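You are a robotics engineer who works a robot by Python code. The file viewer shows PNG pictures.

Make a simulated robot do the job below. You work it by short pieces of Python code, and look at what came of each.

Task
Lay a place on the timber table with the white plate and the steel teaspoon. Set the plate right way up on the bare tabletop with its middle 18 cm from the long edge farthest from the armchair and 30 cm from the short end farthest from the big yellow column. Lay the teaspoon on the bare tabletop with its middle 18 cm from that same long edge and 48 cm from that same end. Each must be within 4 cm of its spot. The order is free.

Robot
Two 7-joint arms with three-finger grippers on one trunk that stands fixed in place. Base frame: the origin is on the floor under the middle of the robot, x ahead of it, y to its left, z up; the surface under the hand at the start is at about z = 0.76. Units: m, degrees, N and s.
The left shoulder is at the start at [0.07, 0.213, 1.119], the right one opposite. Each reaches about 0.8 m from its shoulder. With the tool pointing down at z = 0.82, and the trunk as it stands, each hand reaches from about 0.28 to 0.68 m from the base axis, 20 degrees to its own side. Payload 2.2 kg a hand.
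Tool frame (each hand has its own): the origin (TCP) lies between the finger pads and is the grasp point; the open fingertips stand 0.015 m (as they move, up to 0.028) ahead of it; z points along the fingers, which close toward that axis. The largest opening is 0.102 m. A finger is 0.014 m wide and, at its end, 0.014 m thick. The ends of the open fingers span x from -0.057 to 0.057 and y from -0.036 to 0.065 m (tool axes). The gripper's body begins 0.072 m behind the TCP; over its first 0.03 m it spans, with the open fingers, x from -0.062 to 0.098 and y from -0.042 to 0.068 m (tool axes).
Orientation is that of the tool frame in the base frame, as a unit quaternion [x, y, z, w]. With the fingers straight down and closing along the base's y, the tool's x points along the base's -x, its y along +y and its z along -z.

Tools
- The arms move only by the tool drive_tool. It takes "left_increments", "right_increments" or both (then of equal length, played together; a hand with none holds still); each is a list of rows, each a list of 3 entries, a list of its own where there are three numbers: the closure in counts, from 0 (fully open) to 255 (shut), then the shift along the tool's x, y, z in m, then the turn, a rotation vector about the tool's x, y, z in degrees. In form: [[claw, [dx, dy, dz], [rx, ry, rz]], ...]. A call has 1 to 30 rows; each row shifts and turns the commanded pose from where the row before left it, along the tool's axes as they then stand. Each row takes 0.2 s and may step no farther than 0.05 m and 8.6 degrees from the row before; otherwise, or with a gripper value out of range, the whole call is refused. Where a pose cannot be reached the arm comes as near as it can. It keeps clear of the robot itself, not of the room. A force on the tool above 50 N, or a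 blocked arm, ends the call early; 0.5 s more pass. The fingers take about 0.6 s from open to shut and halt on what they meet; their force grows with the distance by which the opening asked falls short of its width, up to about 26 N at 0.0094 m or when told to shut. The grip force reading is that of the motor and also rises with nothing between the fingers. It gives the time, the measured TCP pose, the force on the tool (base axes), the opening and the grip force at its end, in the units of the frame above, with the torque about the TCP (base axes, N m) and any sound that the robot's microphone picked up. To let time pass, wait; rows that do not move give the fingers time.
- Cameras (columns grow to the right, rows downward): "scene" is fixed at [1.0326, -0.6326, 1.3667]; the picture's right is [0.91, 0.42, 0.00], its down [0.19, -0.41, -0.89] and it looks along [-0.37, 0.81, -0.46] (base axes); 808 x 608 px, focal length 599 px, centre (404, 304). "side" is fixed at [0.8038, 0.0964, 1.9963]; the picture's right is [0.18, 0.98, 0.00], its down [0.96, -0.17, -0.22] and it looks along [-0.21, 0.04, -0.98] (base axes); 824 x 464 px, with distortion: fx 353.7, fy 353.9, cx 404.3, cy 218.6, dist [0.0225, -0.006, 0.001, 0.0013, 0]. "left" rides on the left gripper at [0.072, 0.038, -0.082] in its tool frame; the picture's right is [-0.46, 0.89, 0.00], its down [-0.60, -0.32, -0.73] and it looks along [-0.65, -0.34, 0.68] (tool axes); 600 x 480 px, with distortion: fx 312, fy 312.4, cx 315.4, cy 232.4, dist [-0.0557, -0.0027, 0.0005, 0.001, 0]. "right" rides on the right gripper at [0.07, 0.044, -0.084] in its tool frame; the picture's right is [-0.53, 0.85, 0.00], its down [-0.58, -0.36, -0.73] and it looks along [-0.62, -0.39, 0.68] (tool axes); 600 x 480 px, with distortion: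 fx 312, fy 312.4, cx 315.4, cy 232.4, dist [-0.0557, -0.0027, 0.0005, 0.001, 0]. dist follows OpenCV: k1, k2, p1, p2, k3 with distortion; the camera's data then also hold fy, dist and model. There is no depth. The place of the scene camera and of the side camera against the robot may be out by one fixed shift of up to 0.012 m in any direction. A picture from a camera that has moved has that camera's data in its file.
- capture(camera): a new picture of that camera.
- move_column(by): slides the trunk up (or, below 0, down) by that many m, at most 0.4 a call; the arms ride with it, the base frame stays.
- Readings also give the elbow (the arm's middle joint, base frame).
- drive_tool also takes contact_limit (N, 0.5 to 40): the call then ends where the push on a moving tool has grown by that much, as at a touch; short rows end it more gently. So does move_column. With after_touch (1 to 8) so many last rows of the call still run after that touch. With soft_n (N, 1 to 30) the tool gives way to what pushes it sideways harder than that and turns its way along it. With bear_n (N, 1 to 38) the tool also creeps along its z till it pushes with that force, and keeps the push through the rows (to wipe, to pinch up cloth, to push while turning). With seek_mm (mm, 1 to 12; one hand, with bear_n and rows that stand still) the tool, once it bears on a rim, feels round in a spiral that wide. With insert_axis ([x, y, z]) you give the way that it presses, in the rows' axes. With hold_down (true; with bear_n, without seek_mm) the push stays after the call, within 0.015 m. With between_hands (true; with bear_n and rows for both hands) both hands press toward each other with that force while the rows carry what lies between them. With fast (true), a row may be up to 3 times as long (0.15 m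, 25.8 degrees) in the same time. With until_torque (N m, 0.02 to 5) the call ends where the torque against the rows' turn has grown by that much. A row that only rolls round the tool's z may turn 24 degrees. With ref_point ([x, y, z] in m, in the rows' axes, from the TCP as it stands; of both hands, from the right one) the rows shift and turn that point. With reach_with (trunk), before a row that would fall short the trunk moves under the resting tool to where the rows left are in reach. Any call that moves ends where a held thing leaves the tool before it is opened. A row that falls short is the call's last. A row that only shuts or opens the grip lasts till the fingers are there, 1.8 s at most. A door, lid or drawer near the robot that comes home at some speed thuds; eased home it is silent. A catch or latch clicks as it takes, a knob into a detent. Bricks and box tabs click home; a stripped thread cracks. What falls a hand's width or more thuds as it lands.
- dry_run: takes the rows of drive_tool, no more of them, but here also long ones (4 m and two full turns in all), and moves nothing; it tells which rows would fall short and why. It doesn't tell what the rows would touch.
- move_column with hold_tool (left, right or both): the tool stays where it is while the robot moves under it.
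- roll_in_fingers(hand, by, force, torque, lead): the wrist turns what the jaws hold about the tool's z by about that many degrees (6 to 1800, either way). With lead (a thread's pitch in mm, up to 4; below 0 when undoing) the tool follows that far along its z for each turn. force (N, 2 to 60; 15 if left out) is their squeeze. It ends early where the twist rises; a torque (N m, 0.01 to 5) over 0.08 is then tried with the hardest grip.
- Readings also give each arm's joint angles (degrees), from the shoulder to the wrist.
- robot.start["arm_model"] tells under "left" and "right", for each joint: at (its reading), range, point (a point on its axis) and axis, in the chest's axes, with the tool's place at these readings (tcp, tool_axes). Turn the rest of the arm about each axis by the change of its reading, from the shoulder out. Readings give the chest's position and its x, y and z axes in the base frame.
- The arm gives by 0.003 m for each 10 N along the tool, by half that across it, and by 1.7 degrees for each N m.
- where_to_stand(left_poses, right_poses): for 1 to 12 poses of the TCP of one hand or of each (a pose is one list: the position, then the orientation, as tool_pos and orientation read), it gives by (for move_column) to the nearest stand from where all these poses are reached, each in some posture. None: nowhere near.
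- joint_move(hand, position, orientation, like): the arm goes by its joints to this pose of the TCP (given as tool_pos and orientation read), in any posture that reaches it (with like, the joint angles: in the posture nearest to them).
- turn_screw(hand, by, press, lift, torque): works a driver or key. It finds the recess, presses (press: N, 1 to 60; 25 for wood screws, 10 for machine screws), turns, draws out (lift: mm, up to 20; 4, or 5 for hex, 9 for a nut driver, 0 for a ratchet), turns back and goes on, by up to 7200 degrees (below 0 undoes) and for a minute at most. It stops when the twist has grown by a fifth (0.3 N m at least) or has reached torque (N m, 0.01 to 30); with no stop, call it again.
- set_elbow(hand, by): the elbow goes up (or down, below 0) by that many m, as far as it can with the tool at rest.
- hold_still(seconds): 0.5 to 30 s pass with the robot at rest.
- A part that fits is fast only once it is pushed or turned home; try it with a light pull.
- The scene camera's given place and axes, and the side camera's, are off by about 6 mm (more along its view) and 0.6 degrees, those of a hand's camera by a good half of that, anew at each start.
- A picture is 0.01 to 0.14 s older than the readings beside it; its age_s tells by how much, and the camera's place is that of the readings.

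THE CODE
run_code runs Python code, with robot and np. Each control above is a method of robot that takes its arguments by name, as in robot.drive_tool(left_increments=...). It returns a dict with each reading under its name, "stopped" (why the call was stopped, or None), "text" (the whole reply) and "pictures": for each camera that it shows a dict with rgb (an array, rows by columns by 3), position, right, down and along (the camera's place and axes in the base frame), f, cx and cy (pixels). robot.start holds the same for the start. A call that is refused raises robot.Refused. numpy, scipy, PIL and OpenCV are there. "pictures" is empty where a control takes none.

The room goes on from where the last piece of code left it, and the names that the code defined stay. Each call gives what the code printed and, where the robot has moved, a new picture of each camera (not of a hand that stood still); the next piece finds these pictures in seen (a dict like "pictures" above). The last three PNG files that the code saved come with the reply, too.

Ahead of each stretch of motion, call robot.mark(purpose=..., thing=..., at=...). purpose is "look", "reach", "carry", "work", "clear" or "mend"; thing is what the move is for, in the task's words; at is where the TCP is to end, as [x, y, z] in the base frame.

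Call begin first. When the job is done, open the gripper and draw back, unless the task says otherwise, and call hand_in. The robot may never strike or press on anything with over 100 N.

Request:
begin()

```text
The code runs in /workdir/runs/start0.
t: 0.0
left_tool_pos: [0.1824, 0.5536, 1.0835]
left_orientation: [0.0, 1.0, 0.0, 0.0]
left_ft_force: [0.3, -0.7, -0.4]
left_torque: [-0.02, -0.02, 0.01]
left_finger_gap: 0.1
left_gripper_force: 0.0
left_joint angles: [127.6, 10.8, 76.3, 104.8, 53.0, 85.5, 61.4]
left_elbow: [0.2992, 0.298, 1.3015]
right_tool_pos: [0.4443, 0.073, 1.0872]
right_orientation: [0.0, 1.0, -0.001, 0.001]
right_ft_force: [0.7, 0.8, -0.7]
right_torque: [-0.02, 0.0, 0.04]
right_finger_gap: 0.0998
right_gripper_force: 0.0
right_joint angles: [110.0, -0.8, -81.3, 71.4, -73.3, 103.8, -104.2]
right_elbow: [0.3507, -0.1806, 1.2259]
trunk travel left (down, up): [-0.656, 0.284]
chest position: [0.0006, 0.0006, 1.119]
chest axes: [[1.0, 0.0004, 0.0], [-0.0004, 1.0, 0.0], [0.0, 0.0, 1.0]]
at 0 s; pictures: scene, right, left, side
```

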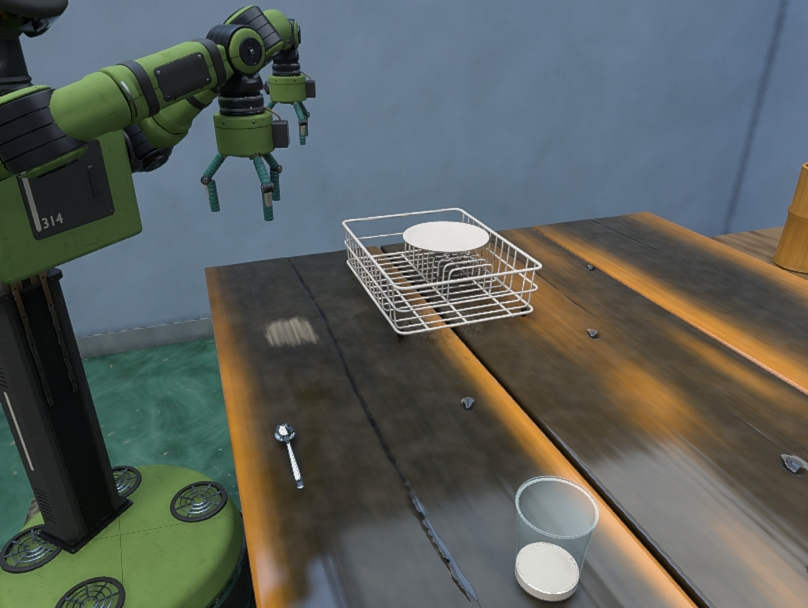

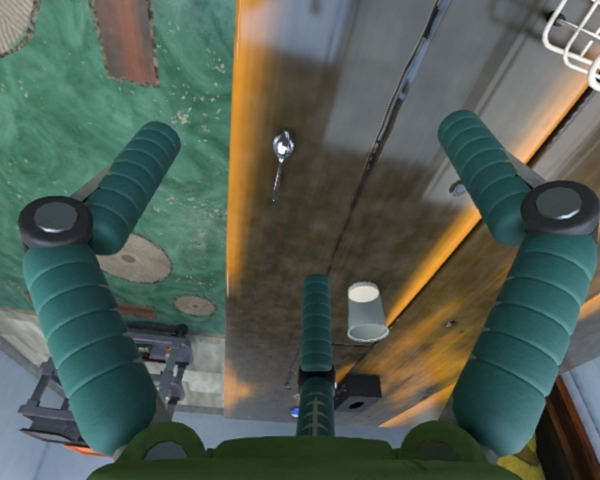

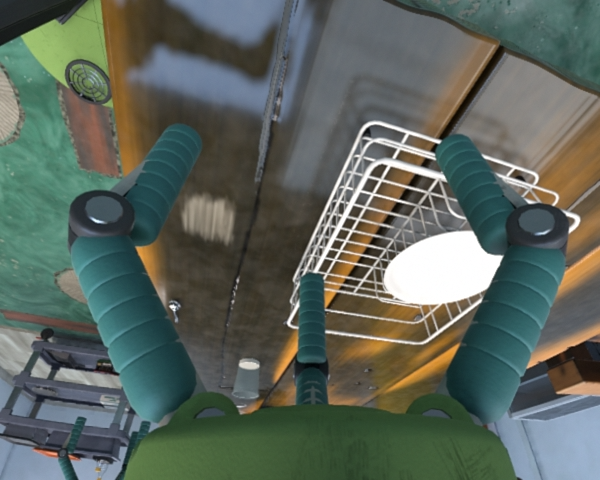

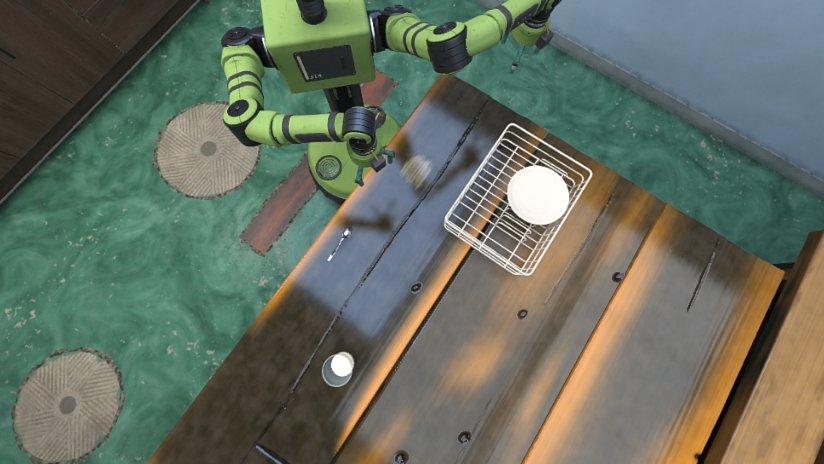

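```python
from PIL import Image
import cv2, json
S=robot.start
print(S.keys())
P=S['pictures']
for k,p in P.items():
    print(k,{a:(b if a!='rgb' else b.shape) for a,b in p.items()})
print(S['arm_model'])
def crop(p,box,s,name):
    im=Image.fromarray(p['rgb']).crop(box)
    im=im.resize((im.width*s,im.height*s),Image.BICUBIC); im.save(name)
crop(P['scene'],(330,180,570,350),5,'a.png')
crop(P['side'],(420,100,620,290),5,'b.png')
crop(P['left'],(280,100,600,360),4,'c.png')
```

```text
dict_keys(['stopped', 'text', 't', 'left_tool_pos', 'left_orientation', 'left_ft_force', 'left_torque', 'left_finger_gap', 'left_gripper_force', 'left_joint angles', 'left_elbow', 'right_tool_pos', 'right_orientation', 'right_ft_force', 'right_torque', 'right_finger_gap', 'right_gripper_force', 'right_joint angles', 'right_elbow', 'trunk travel left (down, up)', 'chest position', 'chest axes', 'pictures', 'arm_model'])
scene {'position': array([ 1.0326, -0.6326,  1.3667]), 'right': array([0.9084, 0.418 , 0.    ]), 'down': array([ 0.1903, -0.4135, -0.8904]), 'along': array([-0.3722,  0.8089, -0.4552]), 'f': 598.9, 'cx': 404.0, 'cy': 304.0, 'age_s': 0.041, 'rgb': (608, 808, 3)}
right {'position': array([0.3736, 0.1177, 1.1714]), 'right': array([5.355e-01, 8.445e-01, 7.000e-04]), 'down': array([ 0.575 , -0.3652,  0.7322]), 'along': array([ 0.6186, -0.3917, -0.6811]), 'f': 312.0, 'cx': 315.4, 'cy': 232.4, 'fy': 312.4, 'dist': array([-0.0557, -0.0027,  0.0005,  0.001 ,  0.    ]), 'model': 'radial', 'age_s': 0.019, 'rgb': (480, 600, 3)}
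left {'position': array([0.1117, 0.5909, 1.1655]), 'right': array([4.643e-01, 8.857e-01, 5.000e-04]), 'down': array([ 0.6038, -0.317 ,  0.7314]), 'along': array([ 0.6479, -0.3393, -0.6819]), 'f': 312.0, 'cx': 315.4, 'cy': 232.4, 'fy': 312.4, 'dist': array([-0.0557, -0.0027,  0.0005,  0.001 ,  0.    ]), 'model': 'radial', 'age_s': 0.043, 'rgb': (480, 600, 3)}
side {'position': array([0.8038, 0.0964, 1.9963]), 'right': array([0.1783, 0.984 , 0.    ]), 'down': array([ 0.9608, -0.1741, -0.216 ]), 'along': array([-0.2125,  0.0385, -0.9764]), 'f': 353.7, 'cx': 404.3, 'cy': 218.6, 'fy': 353.9, 'dist': array([ 0.0225, -0.006 ,  0.001 ,  0.0013,  0.    ]), 'model': 'radial', 'age_s': 0.033, 'rgb': (464, 824, 3)}
{'left': {'at': [127.64, 10.76, 76.25, 104.79, 53.01, 85.5, 61.36], 'range': [[-66.0, 170.0], [-23.0, 147.0], [-147.0, 147.0], [2.0, 144.0], [-164.0, 164.0], [-115.0, 115.0], [-172.0, 172.0]], 'point': [[0.07, 0.1462, 0.0], [0.07, 0.2133, 0.0], [0.1404, 0.2302, 0.0543], [0.2963, 0.297, 0.1832], [0.2733, 0.3871, 0.1934], [0.1828, 0.5528, 0.1786], [0.1828, 0.5528, 0.1236]], 'axis': [[0.0, -1.0, 0.0], [-0.6107, 0.0, 0.7918], [-0.7779, -0.1867, -0.6], [-0.5581, -0.2335, 0.7963], [0.4777, -0.875, 0.0783], [-0.8777, -0.4792, 0.0], [0.0001, -0.0001, 1.0]], 'slides': [False, False, False, False, False, False, False], 'tcp': [0.1828, 0.5528, -0.0349], 'tool_axes': [[-1.0, 0.0001, 0.0001], [0.0001, 1.0, 0.0001], [-0.0001, 0.0001, -1.0]]}, 'right': {'at': [110.03, -0.78, -81.25, 71.39, -73.31, 103.83, -104.24], 'range': [[-66.0, 170.0], [-23.0, 147.0], [-147.0, 147.0], [2.0, 144.0], [-164.0, 164.0], [-115.0, 115.0], [-172.0, 172.0]], 'point': [[0.07, -0.1462, 0.0], [0.07, -0.2133, 0.0], [0.155, -0.2121, 0.031], [0.3515, -0.1808, 0.1072], [0.3989, -0.1057, 0.1367], [0.4441, 0.0725, 0.1822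], [0.4442, 0.0725, 0.1272]], 'axis': [[0.0, -1.0, 0.0], [0.3424, 0.0, -0.9395], [0.9395, 0.0136, 0.3424], [-0.3365, -0.1521, 0.9293], [0.2385, 0.9409, 0.2403], [-0.9692, 0.2461, -0.0016], [0.0019, 0.0008, -1.0]], 'slides': [False, False, False, False, False, False, False], 'tcp': [0.4445, 0.0726, -0.0313], 'tool_axes': [[-1.0, 0.0002, -0.0019], [0.0002, 1.0, 0.0008], [0.0019, 0.0008, -1.0]]}}
at 0 s; pictures: a.png, b.png, c.png
```

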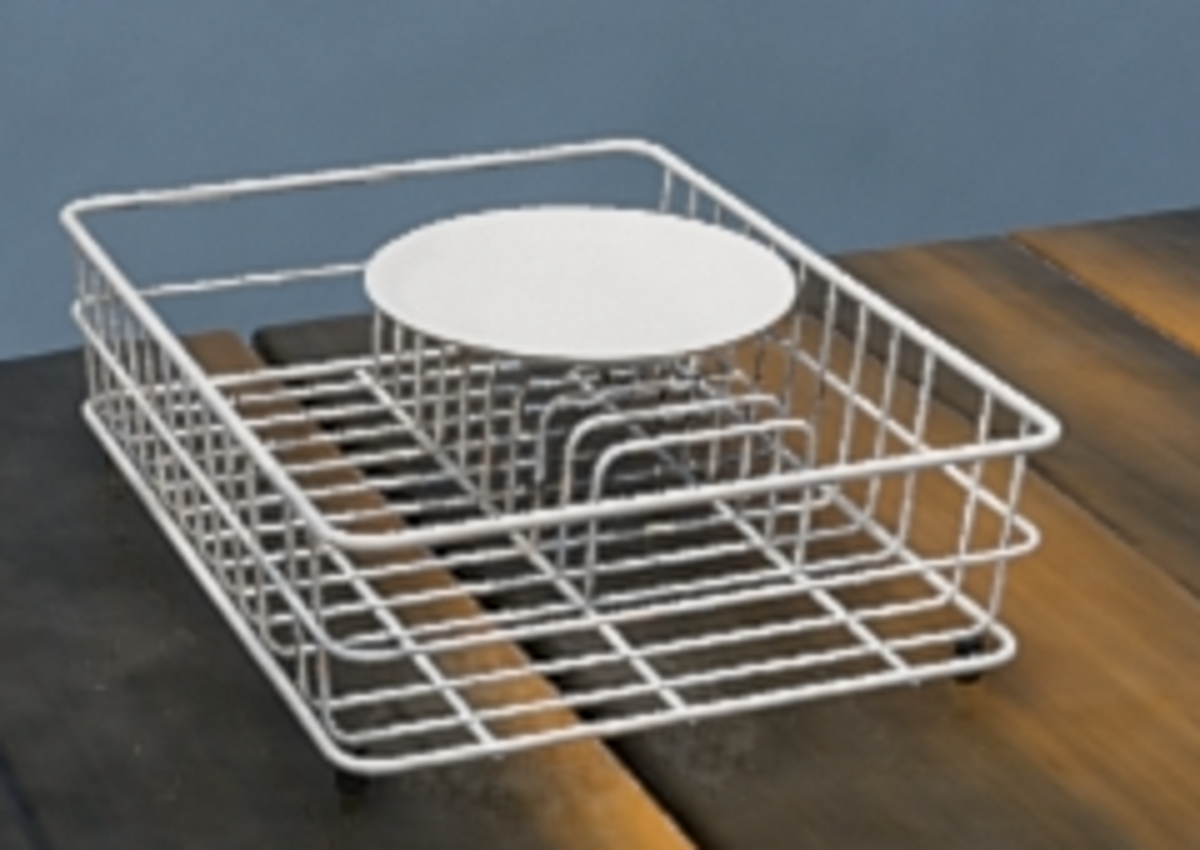

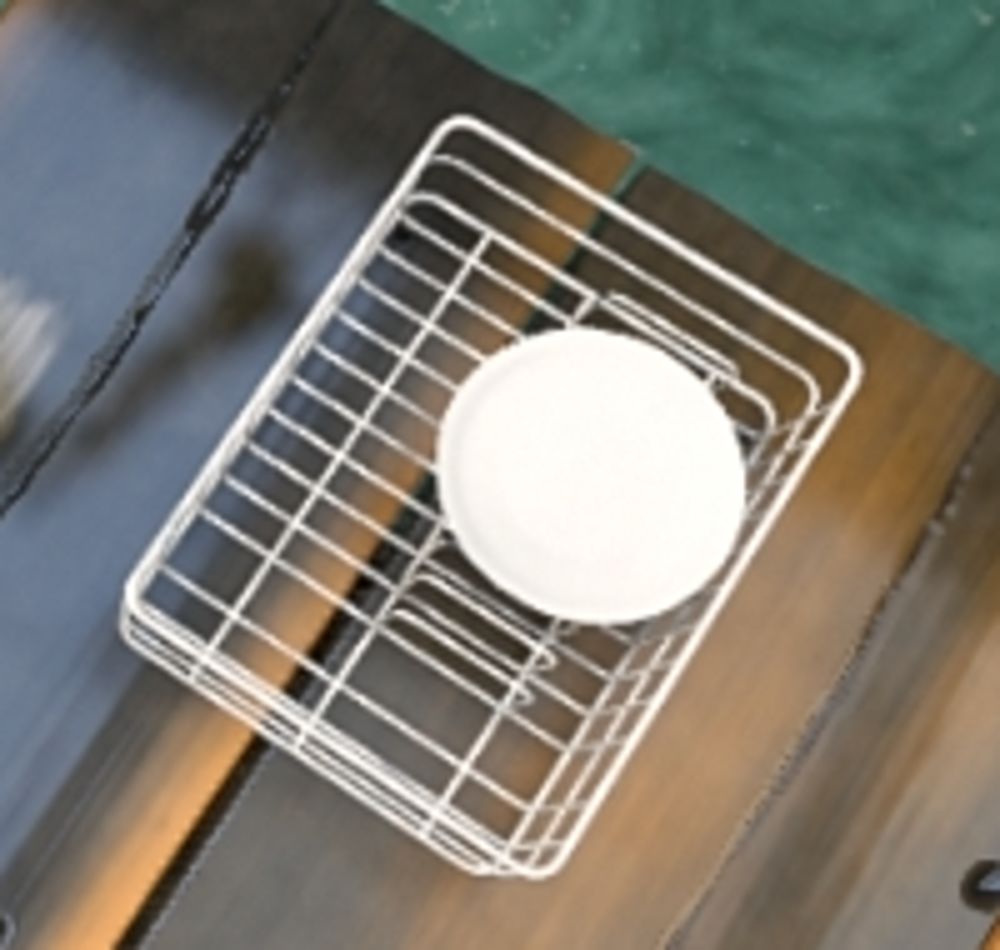

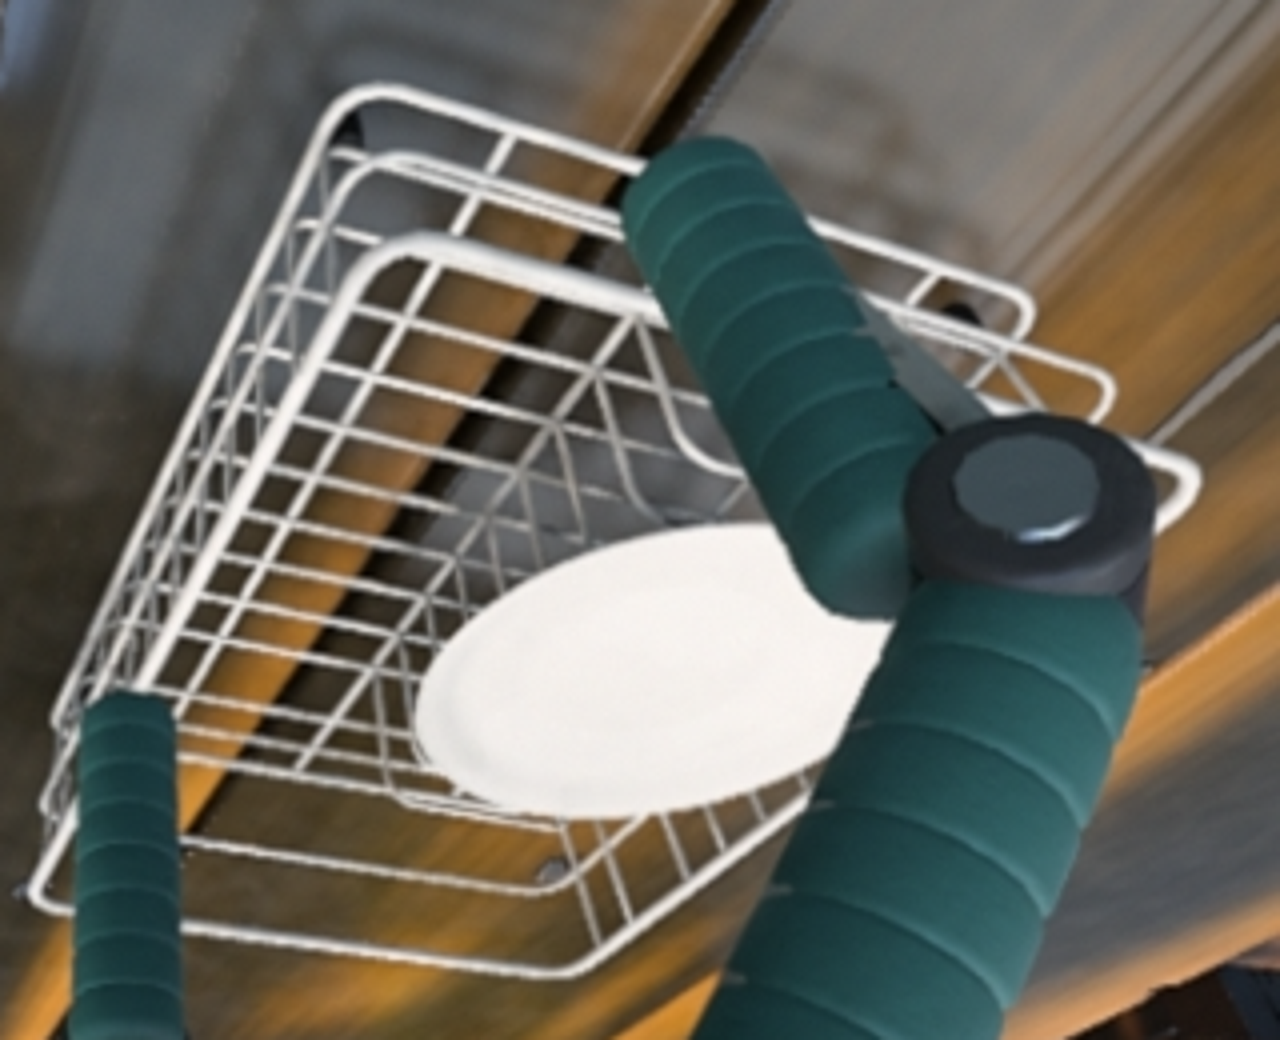

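```python
crop(P['right'],(380,320,600,480),5,'a.png')
crop(P['left'],(400,320,600,480),5,'b.png')
crop(P['scene'],(600,100,808,330),4,'c.png')
```

```text
at 0 s; pictures: a.png, b.png, c.png
```

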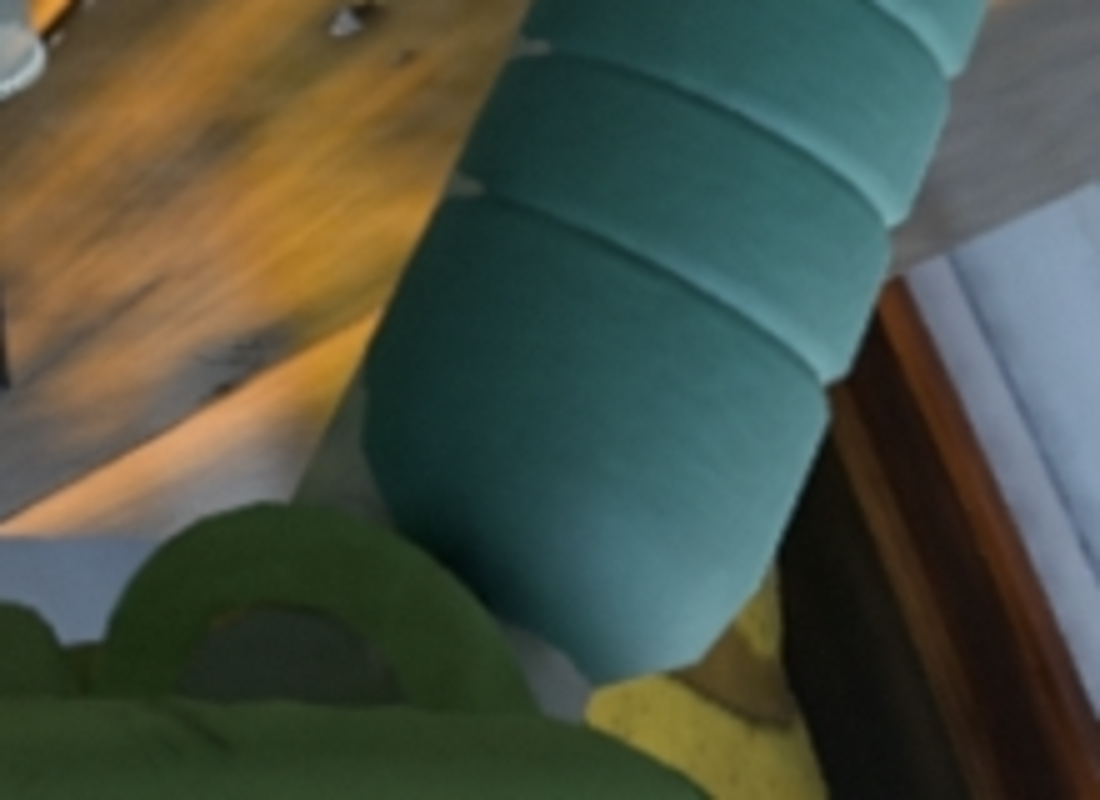

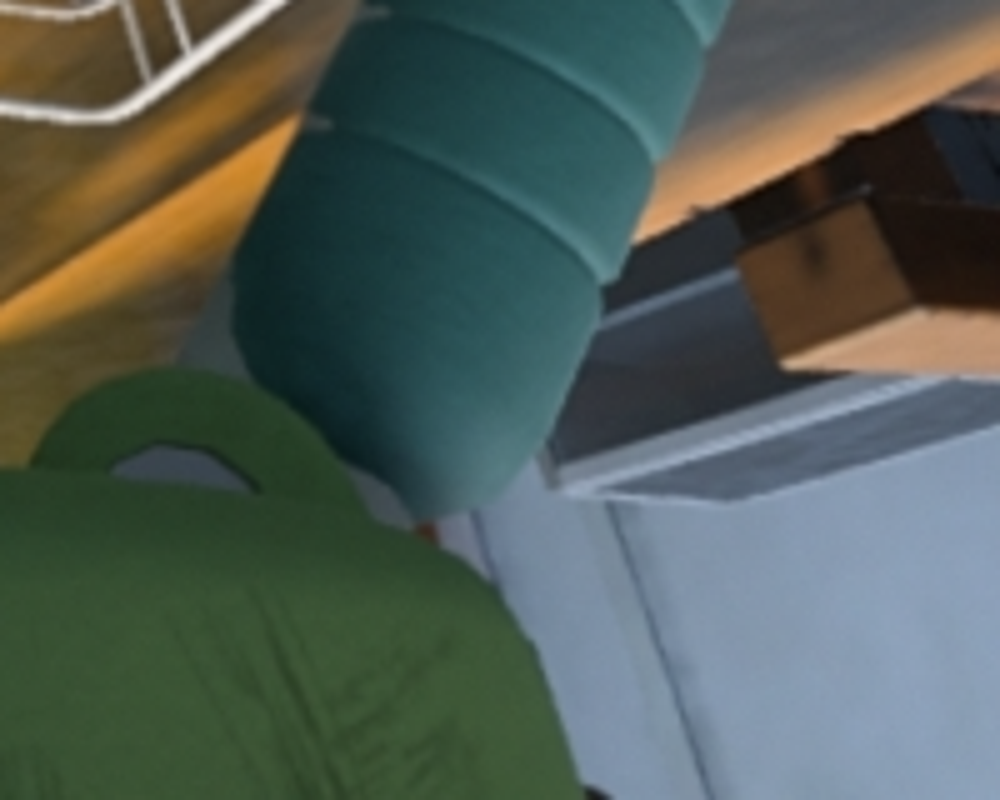

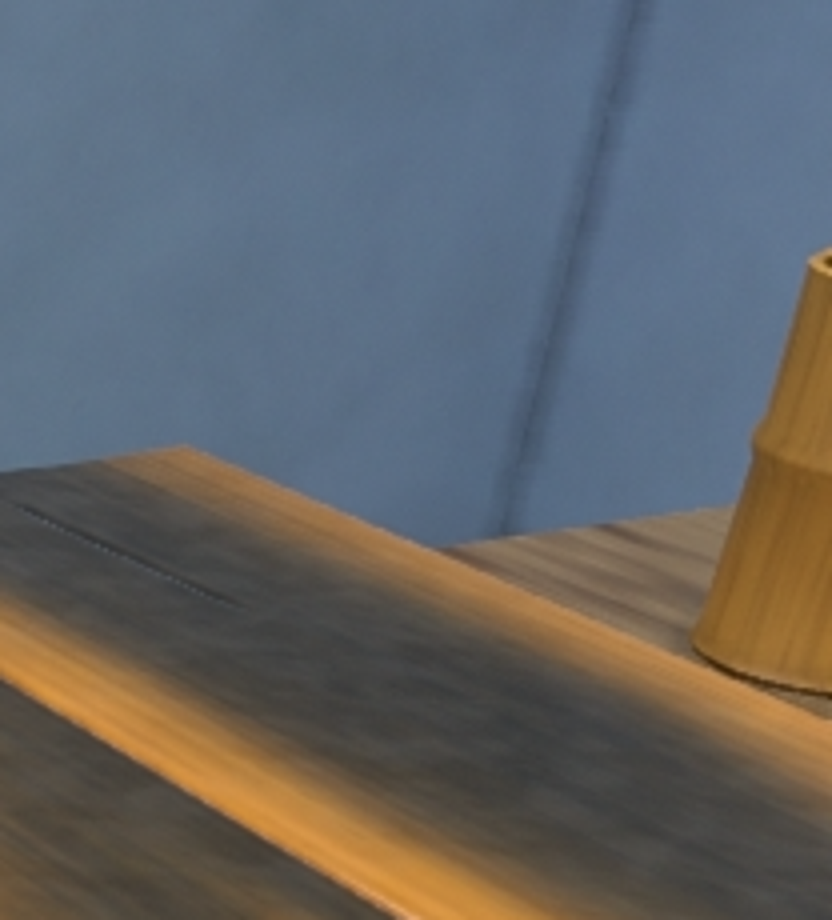

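```python
from scipy.spatial.transform import Rotation as Rot
from scipy.optimize import least_squares
np.set_printoptions(precision=4,suppress=True)
def KD(p):
    K=np.array([[p['f'],0,p['cx']],[0,p.get('fy',p['f']),p['cy']],[0,0,1.]])
    return K,np.array(p.get('dist',np.zeros(5)),float)
def Rc(p): return np.array([p['right'],p['down'],p['along']],float)
def ray(p,u,v):
    K,D=KD(p)
    n=cv2.undistortPointsIter(np.array([[[u,v]]],float),K,D,None,None,(3,100,1e-9))[0,0]
    d=Rc(p).T@np.array([n[0],n[1],1.]); return np.array(p['position'],float),d/np.linalg.norm(d)
def onz(p,u,v,z):
    o,d=ray(p,u,v); return o+d*(z-o[2])/d[2]
def proj(p,X):
    K,D=KD(p); X=np.atleast_2d(np.array(X,float))
    c=(X-p['position'])@Rc(p).T
    return cv2.projectPoints(c,np.zeros(3),np.zeros(3),K,D)[0].reshape(-1,2)
def tri(obs):
    A=np.zeros((3,3));b=np.zeros(3)
    rs=[ray(*o) for o in obs]
    for o,d in rs:
        M=np.eye(3)-np.outer(d,d);A+=M;b+=M@o
    X=np.linalg.solve(A,b)
    return X,[round(float(np.linalg.norm(np.cross(X-o,d))),4) for o,d in rs]
sc,sd,L0,R0=P['scene'],P['side'],P['left'],P['right']
print('corner near',tri([(sc,205,267),(sd,444,74)]))
print('corner far',tri([(sc,646,211),(sd,785,272)]))
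for uv in [(444,74),(400,128),(340,207),(280,287),(148,462),(785,272),(690,462)]:
    print(uv,onz(sd,*uv,0.76))
for uv in [(205,267),(230,440),(256,606),(646,211)]:
    print('sc',uv,onz(sc,*uv,0.76))
for uv in [(236,10),(228,200),(223,415),(380,427)]:
    print('R',uv,onz(R0,*uv,0.76))
print('yellow',ray(R0,520,465),ray(R0,530,440))
print('spoon',tri([(sc,285,433),(sd,347,233),(R0,283,146)]),tri([(sc,301,487),(sd,329,260),(R0,274,201)]))
crop(sd,(0,0,824,464),2,'a.png')
crop(R0,(0,0,600,480),2,'b.png')
crop(L0,(0,0,600,480),2,'c.png')
```

```text
corner near (array([0.0052, 0.4013, 0.7722]), [0.0062, 0.0062])
corner far (array([0.9565, 1.3999, 0.7464]), [0.0087, 0.0087])
(444, 74) [-0.009   0.4016  0.76  ]
(400, 128) [0.1858 0.1917 0.76  ]
(340, 207) [ 0.4512 -0.0754  0.76  ]
(280, 287) [ 0.6945 -0.3165  0.76  ]
(148, 462) [ 1.145  -0.7654  0.76  ]
(785, 272) [0.9463 1.383  0.76  ]
(690, 462) [1.4373 0.8665 0.76  ]
sc (205, 267) [-0.0071  0.4219  0.76  ]
sc (230, 440) [ 0.4854 -0.0848  0.76  ]
sc (256, 606) [ 0.6966 -0.2991  0.76  ]
sc (646, 211) [0.9662 1.3621 0.76  ]
R (236, 10) [0.391  0.0015 0.76  ]
R (228, 200) [ 0.5949 -0.2035  0.76  ]
R (223, 415) [ 1.7332 -1.3564  0.76  ]
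R (380, 427) [ 2.4919 -0.7418  0.76  ]
yellow (array([0.3736, 0.1177, 1.1714]), array([ 0.9957, -0.0628, -0.0679])) (array([0.3736, 0.1177, 1.1714]), array([ 0.993 , -0.0235, -0.1155]))
spoon (array([ 0.5575, -0.0549,  0.7743]), [0.0085, 0.0086, 0.0035]) (array([ 0.6386, -0.1334,  0.767 ]), [0.0076, 0.0064, 0.0023])
at 0 s; pictures: a.png, b.png, c.png
```

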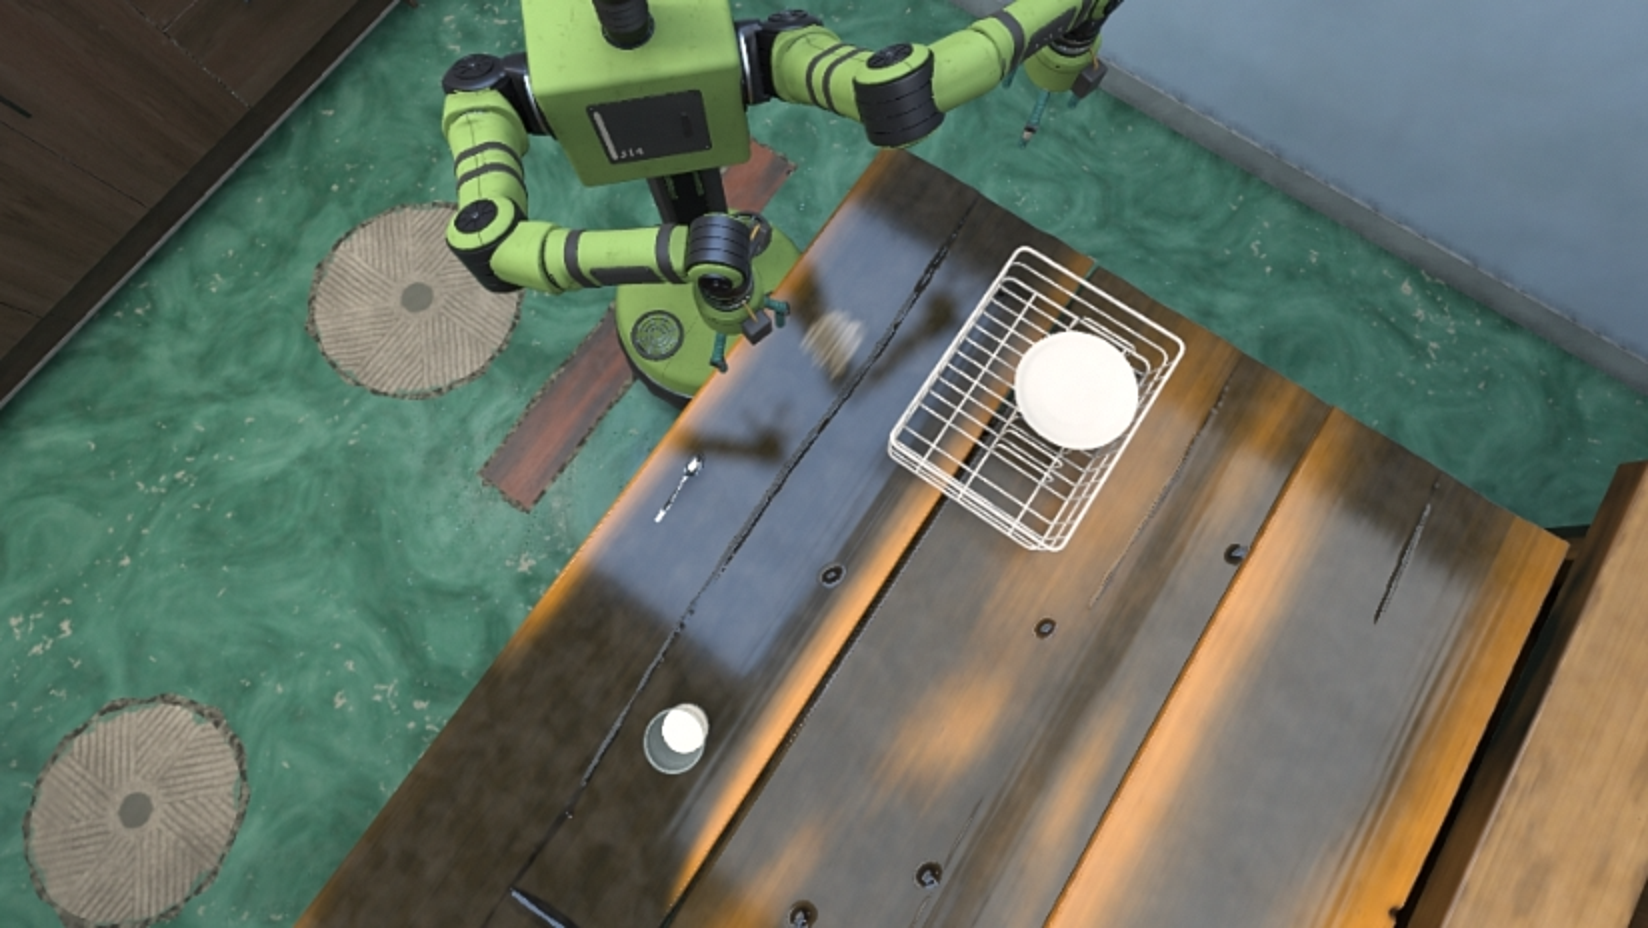

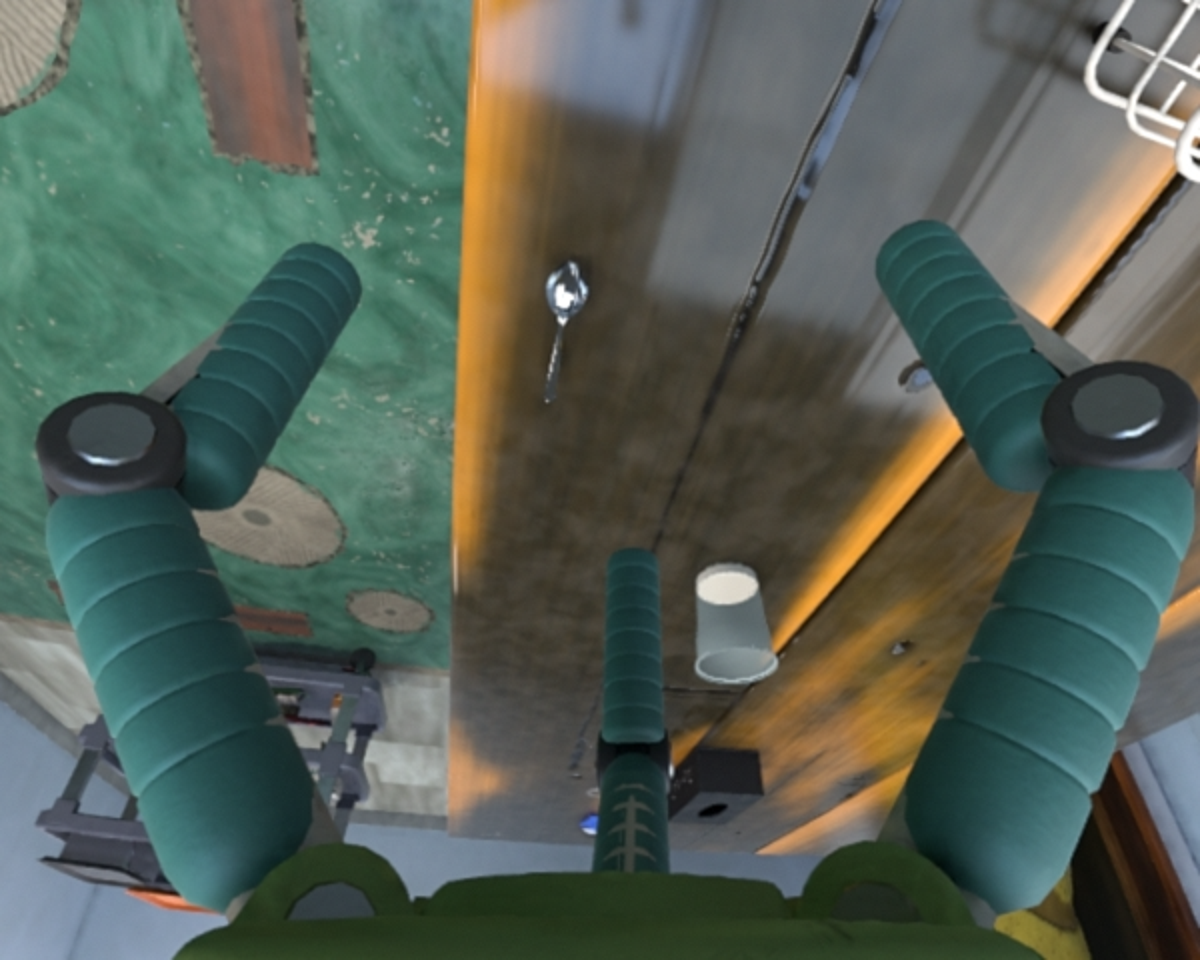

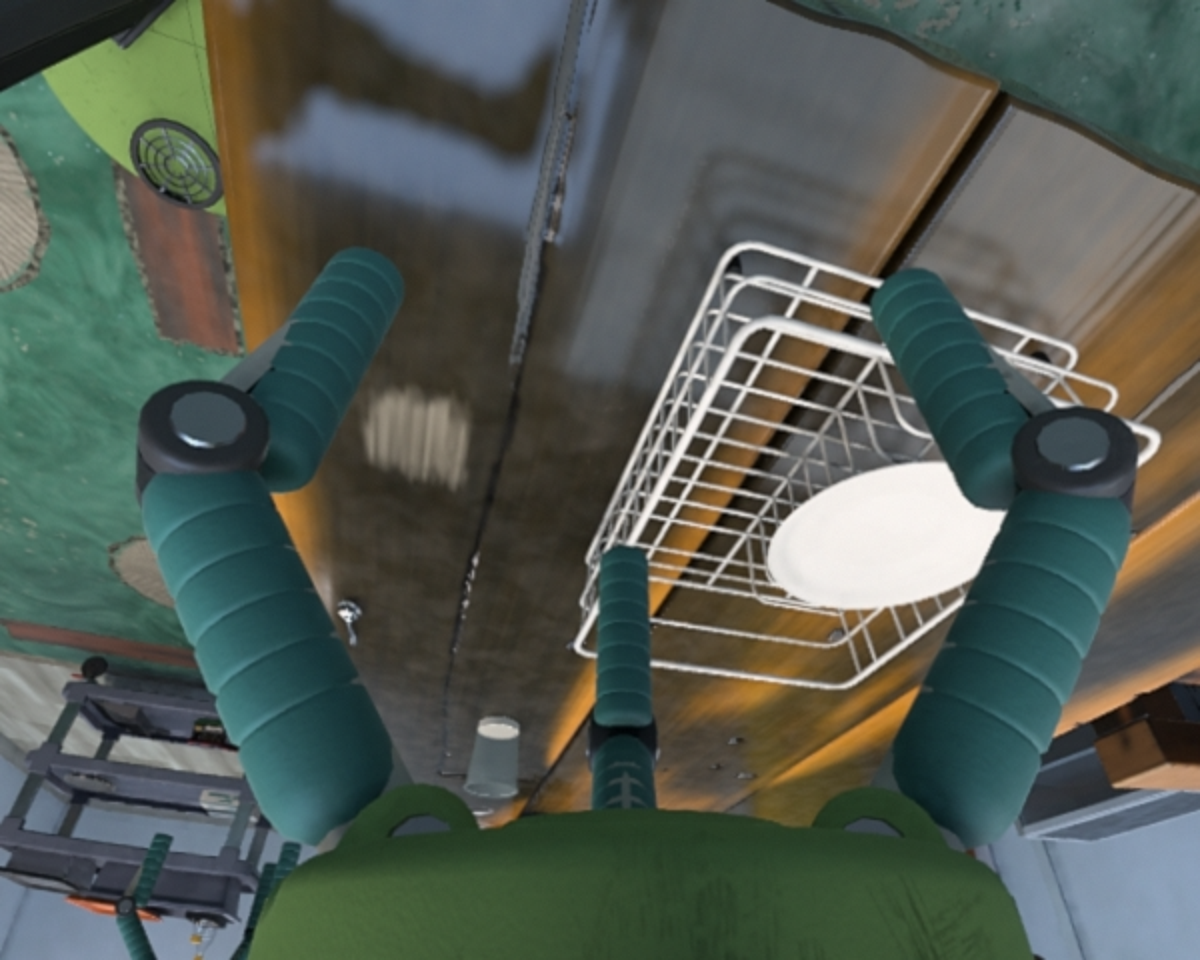

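```python
from scipy import ndimage as ndi
def rimpts(p,c,ab,n=120,thr=None):
    g=p['rgb'].astype(float).min(2)
    m=g>(thr or 185)
    m=ndi.binary_opening(m,structure=cv2.getStructuringElement(cv2.MORPH_ELLIPSE,(7,7)))
    lab,_=ndi.label(m); m=lab==lab[c[1],c[0]]
    cs,_=cv2.findContours(m.astype(np.uint8),cv2.RETR_EXTERNAL,cv2.CHAIN_APPROX_NONE)
    pts=cs[0][:,0,:].astype(float)
    # refine along normal
    sm=ndi.gaussian_filter1d(pts,3,axis=0,mode='wrap'); t=np.roll(sm,-1,0)-np.roll(sm,1,0)
    nn=np.c_[t[:,1],-t[:,0]]; nn/=np.linalg.norm(nn,axis=1)[:,None]
    if np.mean(np.sum(nn*(pts-pts.mean(0)),1))<0: nn=-nn
    out=[];s=np.arange(-3,3.01,.1)
    for q,d in zip(sm,nn):
        pr=ndi.map_coordinates(g,[q[1]+s*d[1],q[0]+s*d[0]],order=1)
        hi,lo=pr[:8].mean(),pr[35:].min()
        if hi-lo<60: continue
        i=np.argmax(pr<(hi+lo)/2); out.append(q+s[i]*d)
    return np.array(out)
e_sc=rimpts(sc,(446,236),None,thr=170); e_sd=rimpts(sd,(538,195),None); e_L=rimpts(L0,(440,268),None)
e_L=e_L[(e_L[:,0]<468)]
def circ_res(p,pts,C,r,n=np.array([0,0,1.])):
    out=[]
    for u,v in pts:
        o,d=ray(p,u,v); X=o+d*((C-o)@n)/(d@n); out.append(np.linalg.norm(X-C)-r)
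    return np.array(out)
for z in [0.85,0.86,0.87,0.88,0.89]:
    for nm,p,e in [('sc',sc,e_sc),('sd',sd,e_sd),('L',L0,e_L)]:
        X=np.array([onz(p,*q,z) for q in e])
        f=least_squares(lambda a:np.linalg.norm(X[:,:2]-a[:2],axis=1)-a[2],[.5,.5,.1],loss='soft_l1',f_scale=0.001)
        print(z,nm,f.x,np.std(f.fun).round(4))
# rack top corners (middle of corner arcs)
print(tri([(sc,330+67/5,180+210/5),(sd,420+455/5,100+122/5),(L0,280+400/4,100+247/4)]))
print(tri([(sc,330+640/5,180+145/5),(sd,420+856/5,100+366/5),(L0,280+1192/4,100+475/4)]))
print(tri([(sc,330+1052/5,180+435/5),(sd,420+545/5,100+874/5),(L0,280+570/4,100+972/4)]))
print(tri([(sc,330+345/5,180+541/5),(sd,420+129/5,100+598/5),(L0,280+38/4,100+902/4)]))
```

```text
0.85 sc [0.5476 0.6644 0.106 ] 0.0008
0.85 sd [0.5513 0.5965 0.1034] 0.0008
0.85 L [0.6076 0.5862 0.1074] 0.0011
0.86 sc [0.557  0.6393 0.104 ] 0.0008
0.86 sd [0.5535 0.5921 0.1025] 0.0008
0.86 L [0.5918 0.5863 0.104 ] 0.001
0.87 sc [0.5663 0.6142 0.1019] 0.0008
0.87 sd [0.5557 0.5878 0.1016] 0.0008
0.87 L [0.5761 0.5865 0.1006] 0.001
0.88 sc [0.5757 0.5891 0.0999] 0.0007
0.88 sd [0.5579 0.5834 0.1007] 0.0008
0.88 L [0.5604 0.5866 0.0972] 0.001
0.89 sc [0.5851 0.564  0.0978] 0.0007
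0.89 sd [0.5601 0.579  0.0998] 0.0008
0.89 L [0.5447 0.5868 0.0938] 0.0009
(array([0.312 , 0.5615, 0.8839]), [0.0085, 0.0102, 0.0022])
(array([0.5276, 0.7761, 0.8793]), [0.0096, 0.0082, 0.0033])
(array([0.8118, 0.4919, 0.8803]), [0.0068, 0.0063, 0.001])
(array([0.5957, 0.2769, 0.8829]), [0.0074, 0.0092, 0.0027])
at 0 s; pictures: none, as the robot has not moved
```

```python
def mont(items,name,cols=4,hw=20,s=8):
    from PIL import ImageDraw
    W=2*hw*s; rows=(len(items)+cols-1)//cols
    M=Image.new('RGB',(W*cols,W*rows))
    for i,(p,u,v,*lab) in enumerate(items):
        A=np.array([[1/s,0,u-hw],[0,1/s,v-hw]],float)
        t=cv2.warpAffine(p['rgb'],A,(W,W),flags=cv2.INTER_CUBIC|cv2.WARP_INVERSE_MAP)
        im=Image.fromarray(t);d=ImageDraw.Draw(im)
        c=W//2
        for a,b in [(-14,-5),(5,14)]:
            d.line([c+a,c,c+b,c],fill='red');d.line([c,c+a,c,c+b],fill='red')
        d.text((3,3),f"{lab[0] if lab else ''} {u:.1f},{v:.1f}",fill='yellow')
        M.paste(im,((i%cols)*W,(i//cols)*W))
    M.save(name)
crop(sc,(180,60,330,230),7,'a.png')
crop(sd,(320,95,420,200),10,'b.png')
mont([(sc,467,403,'bolt1'),(sd,416,288),(R0,458,188),(sc,592,333,'bolt2'),(sd,522,314),(sc,590,266,'bolt3'),(sd,618,277),(sc,547,570,'glass'),(sd,342,364),(R0,363,292),(L0,249,364),(sc,793,463,'bolt4'),(sd,464,437),(R0,450,324),(sc,205,267,'corner'),(sd,444,74)],'c.png')
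```

```text
at 0 s; pictures: a.png, b.png, c.png
```

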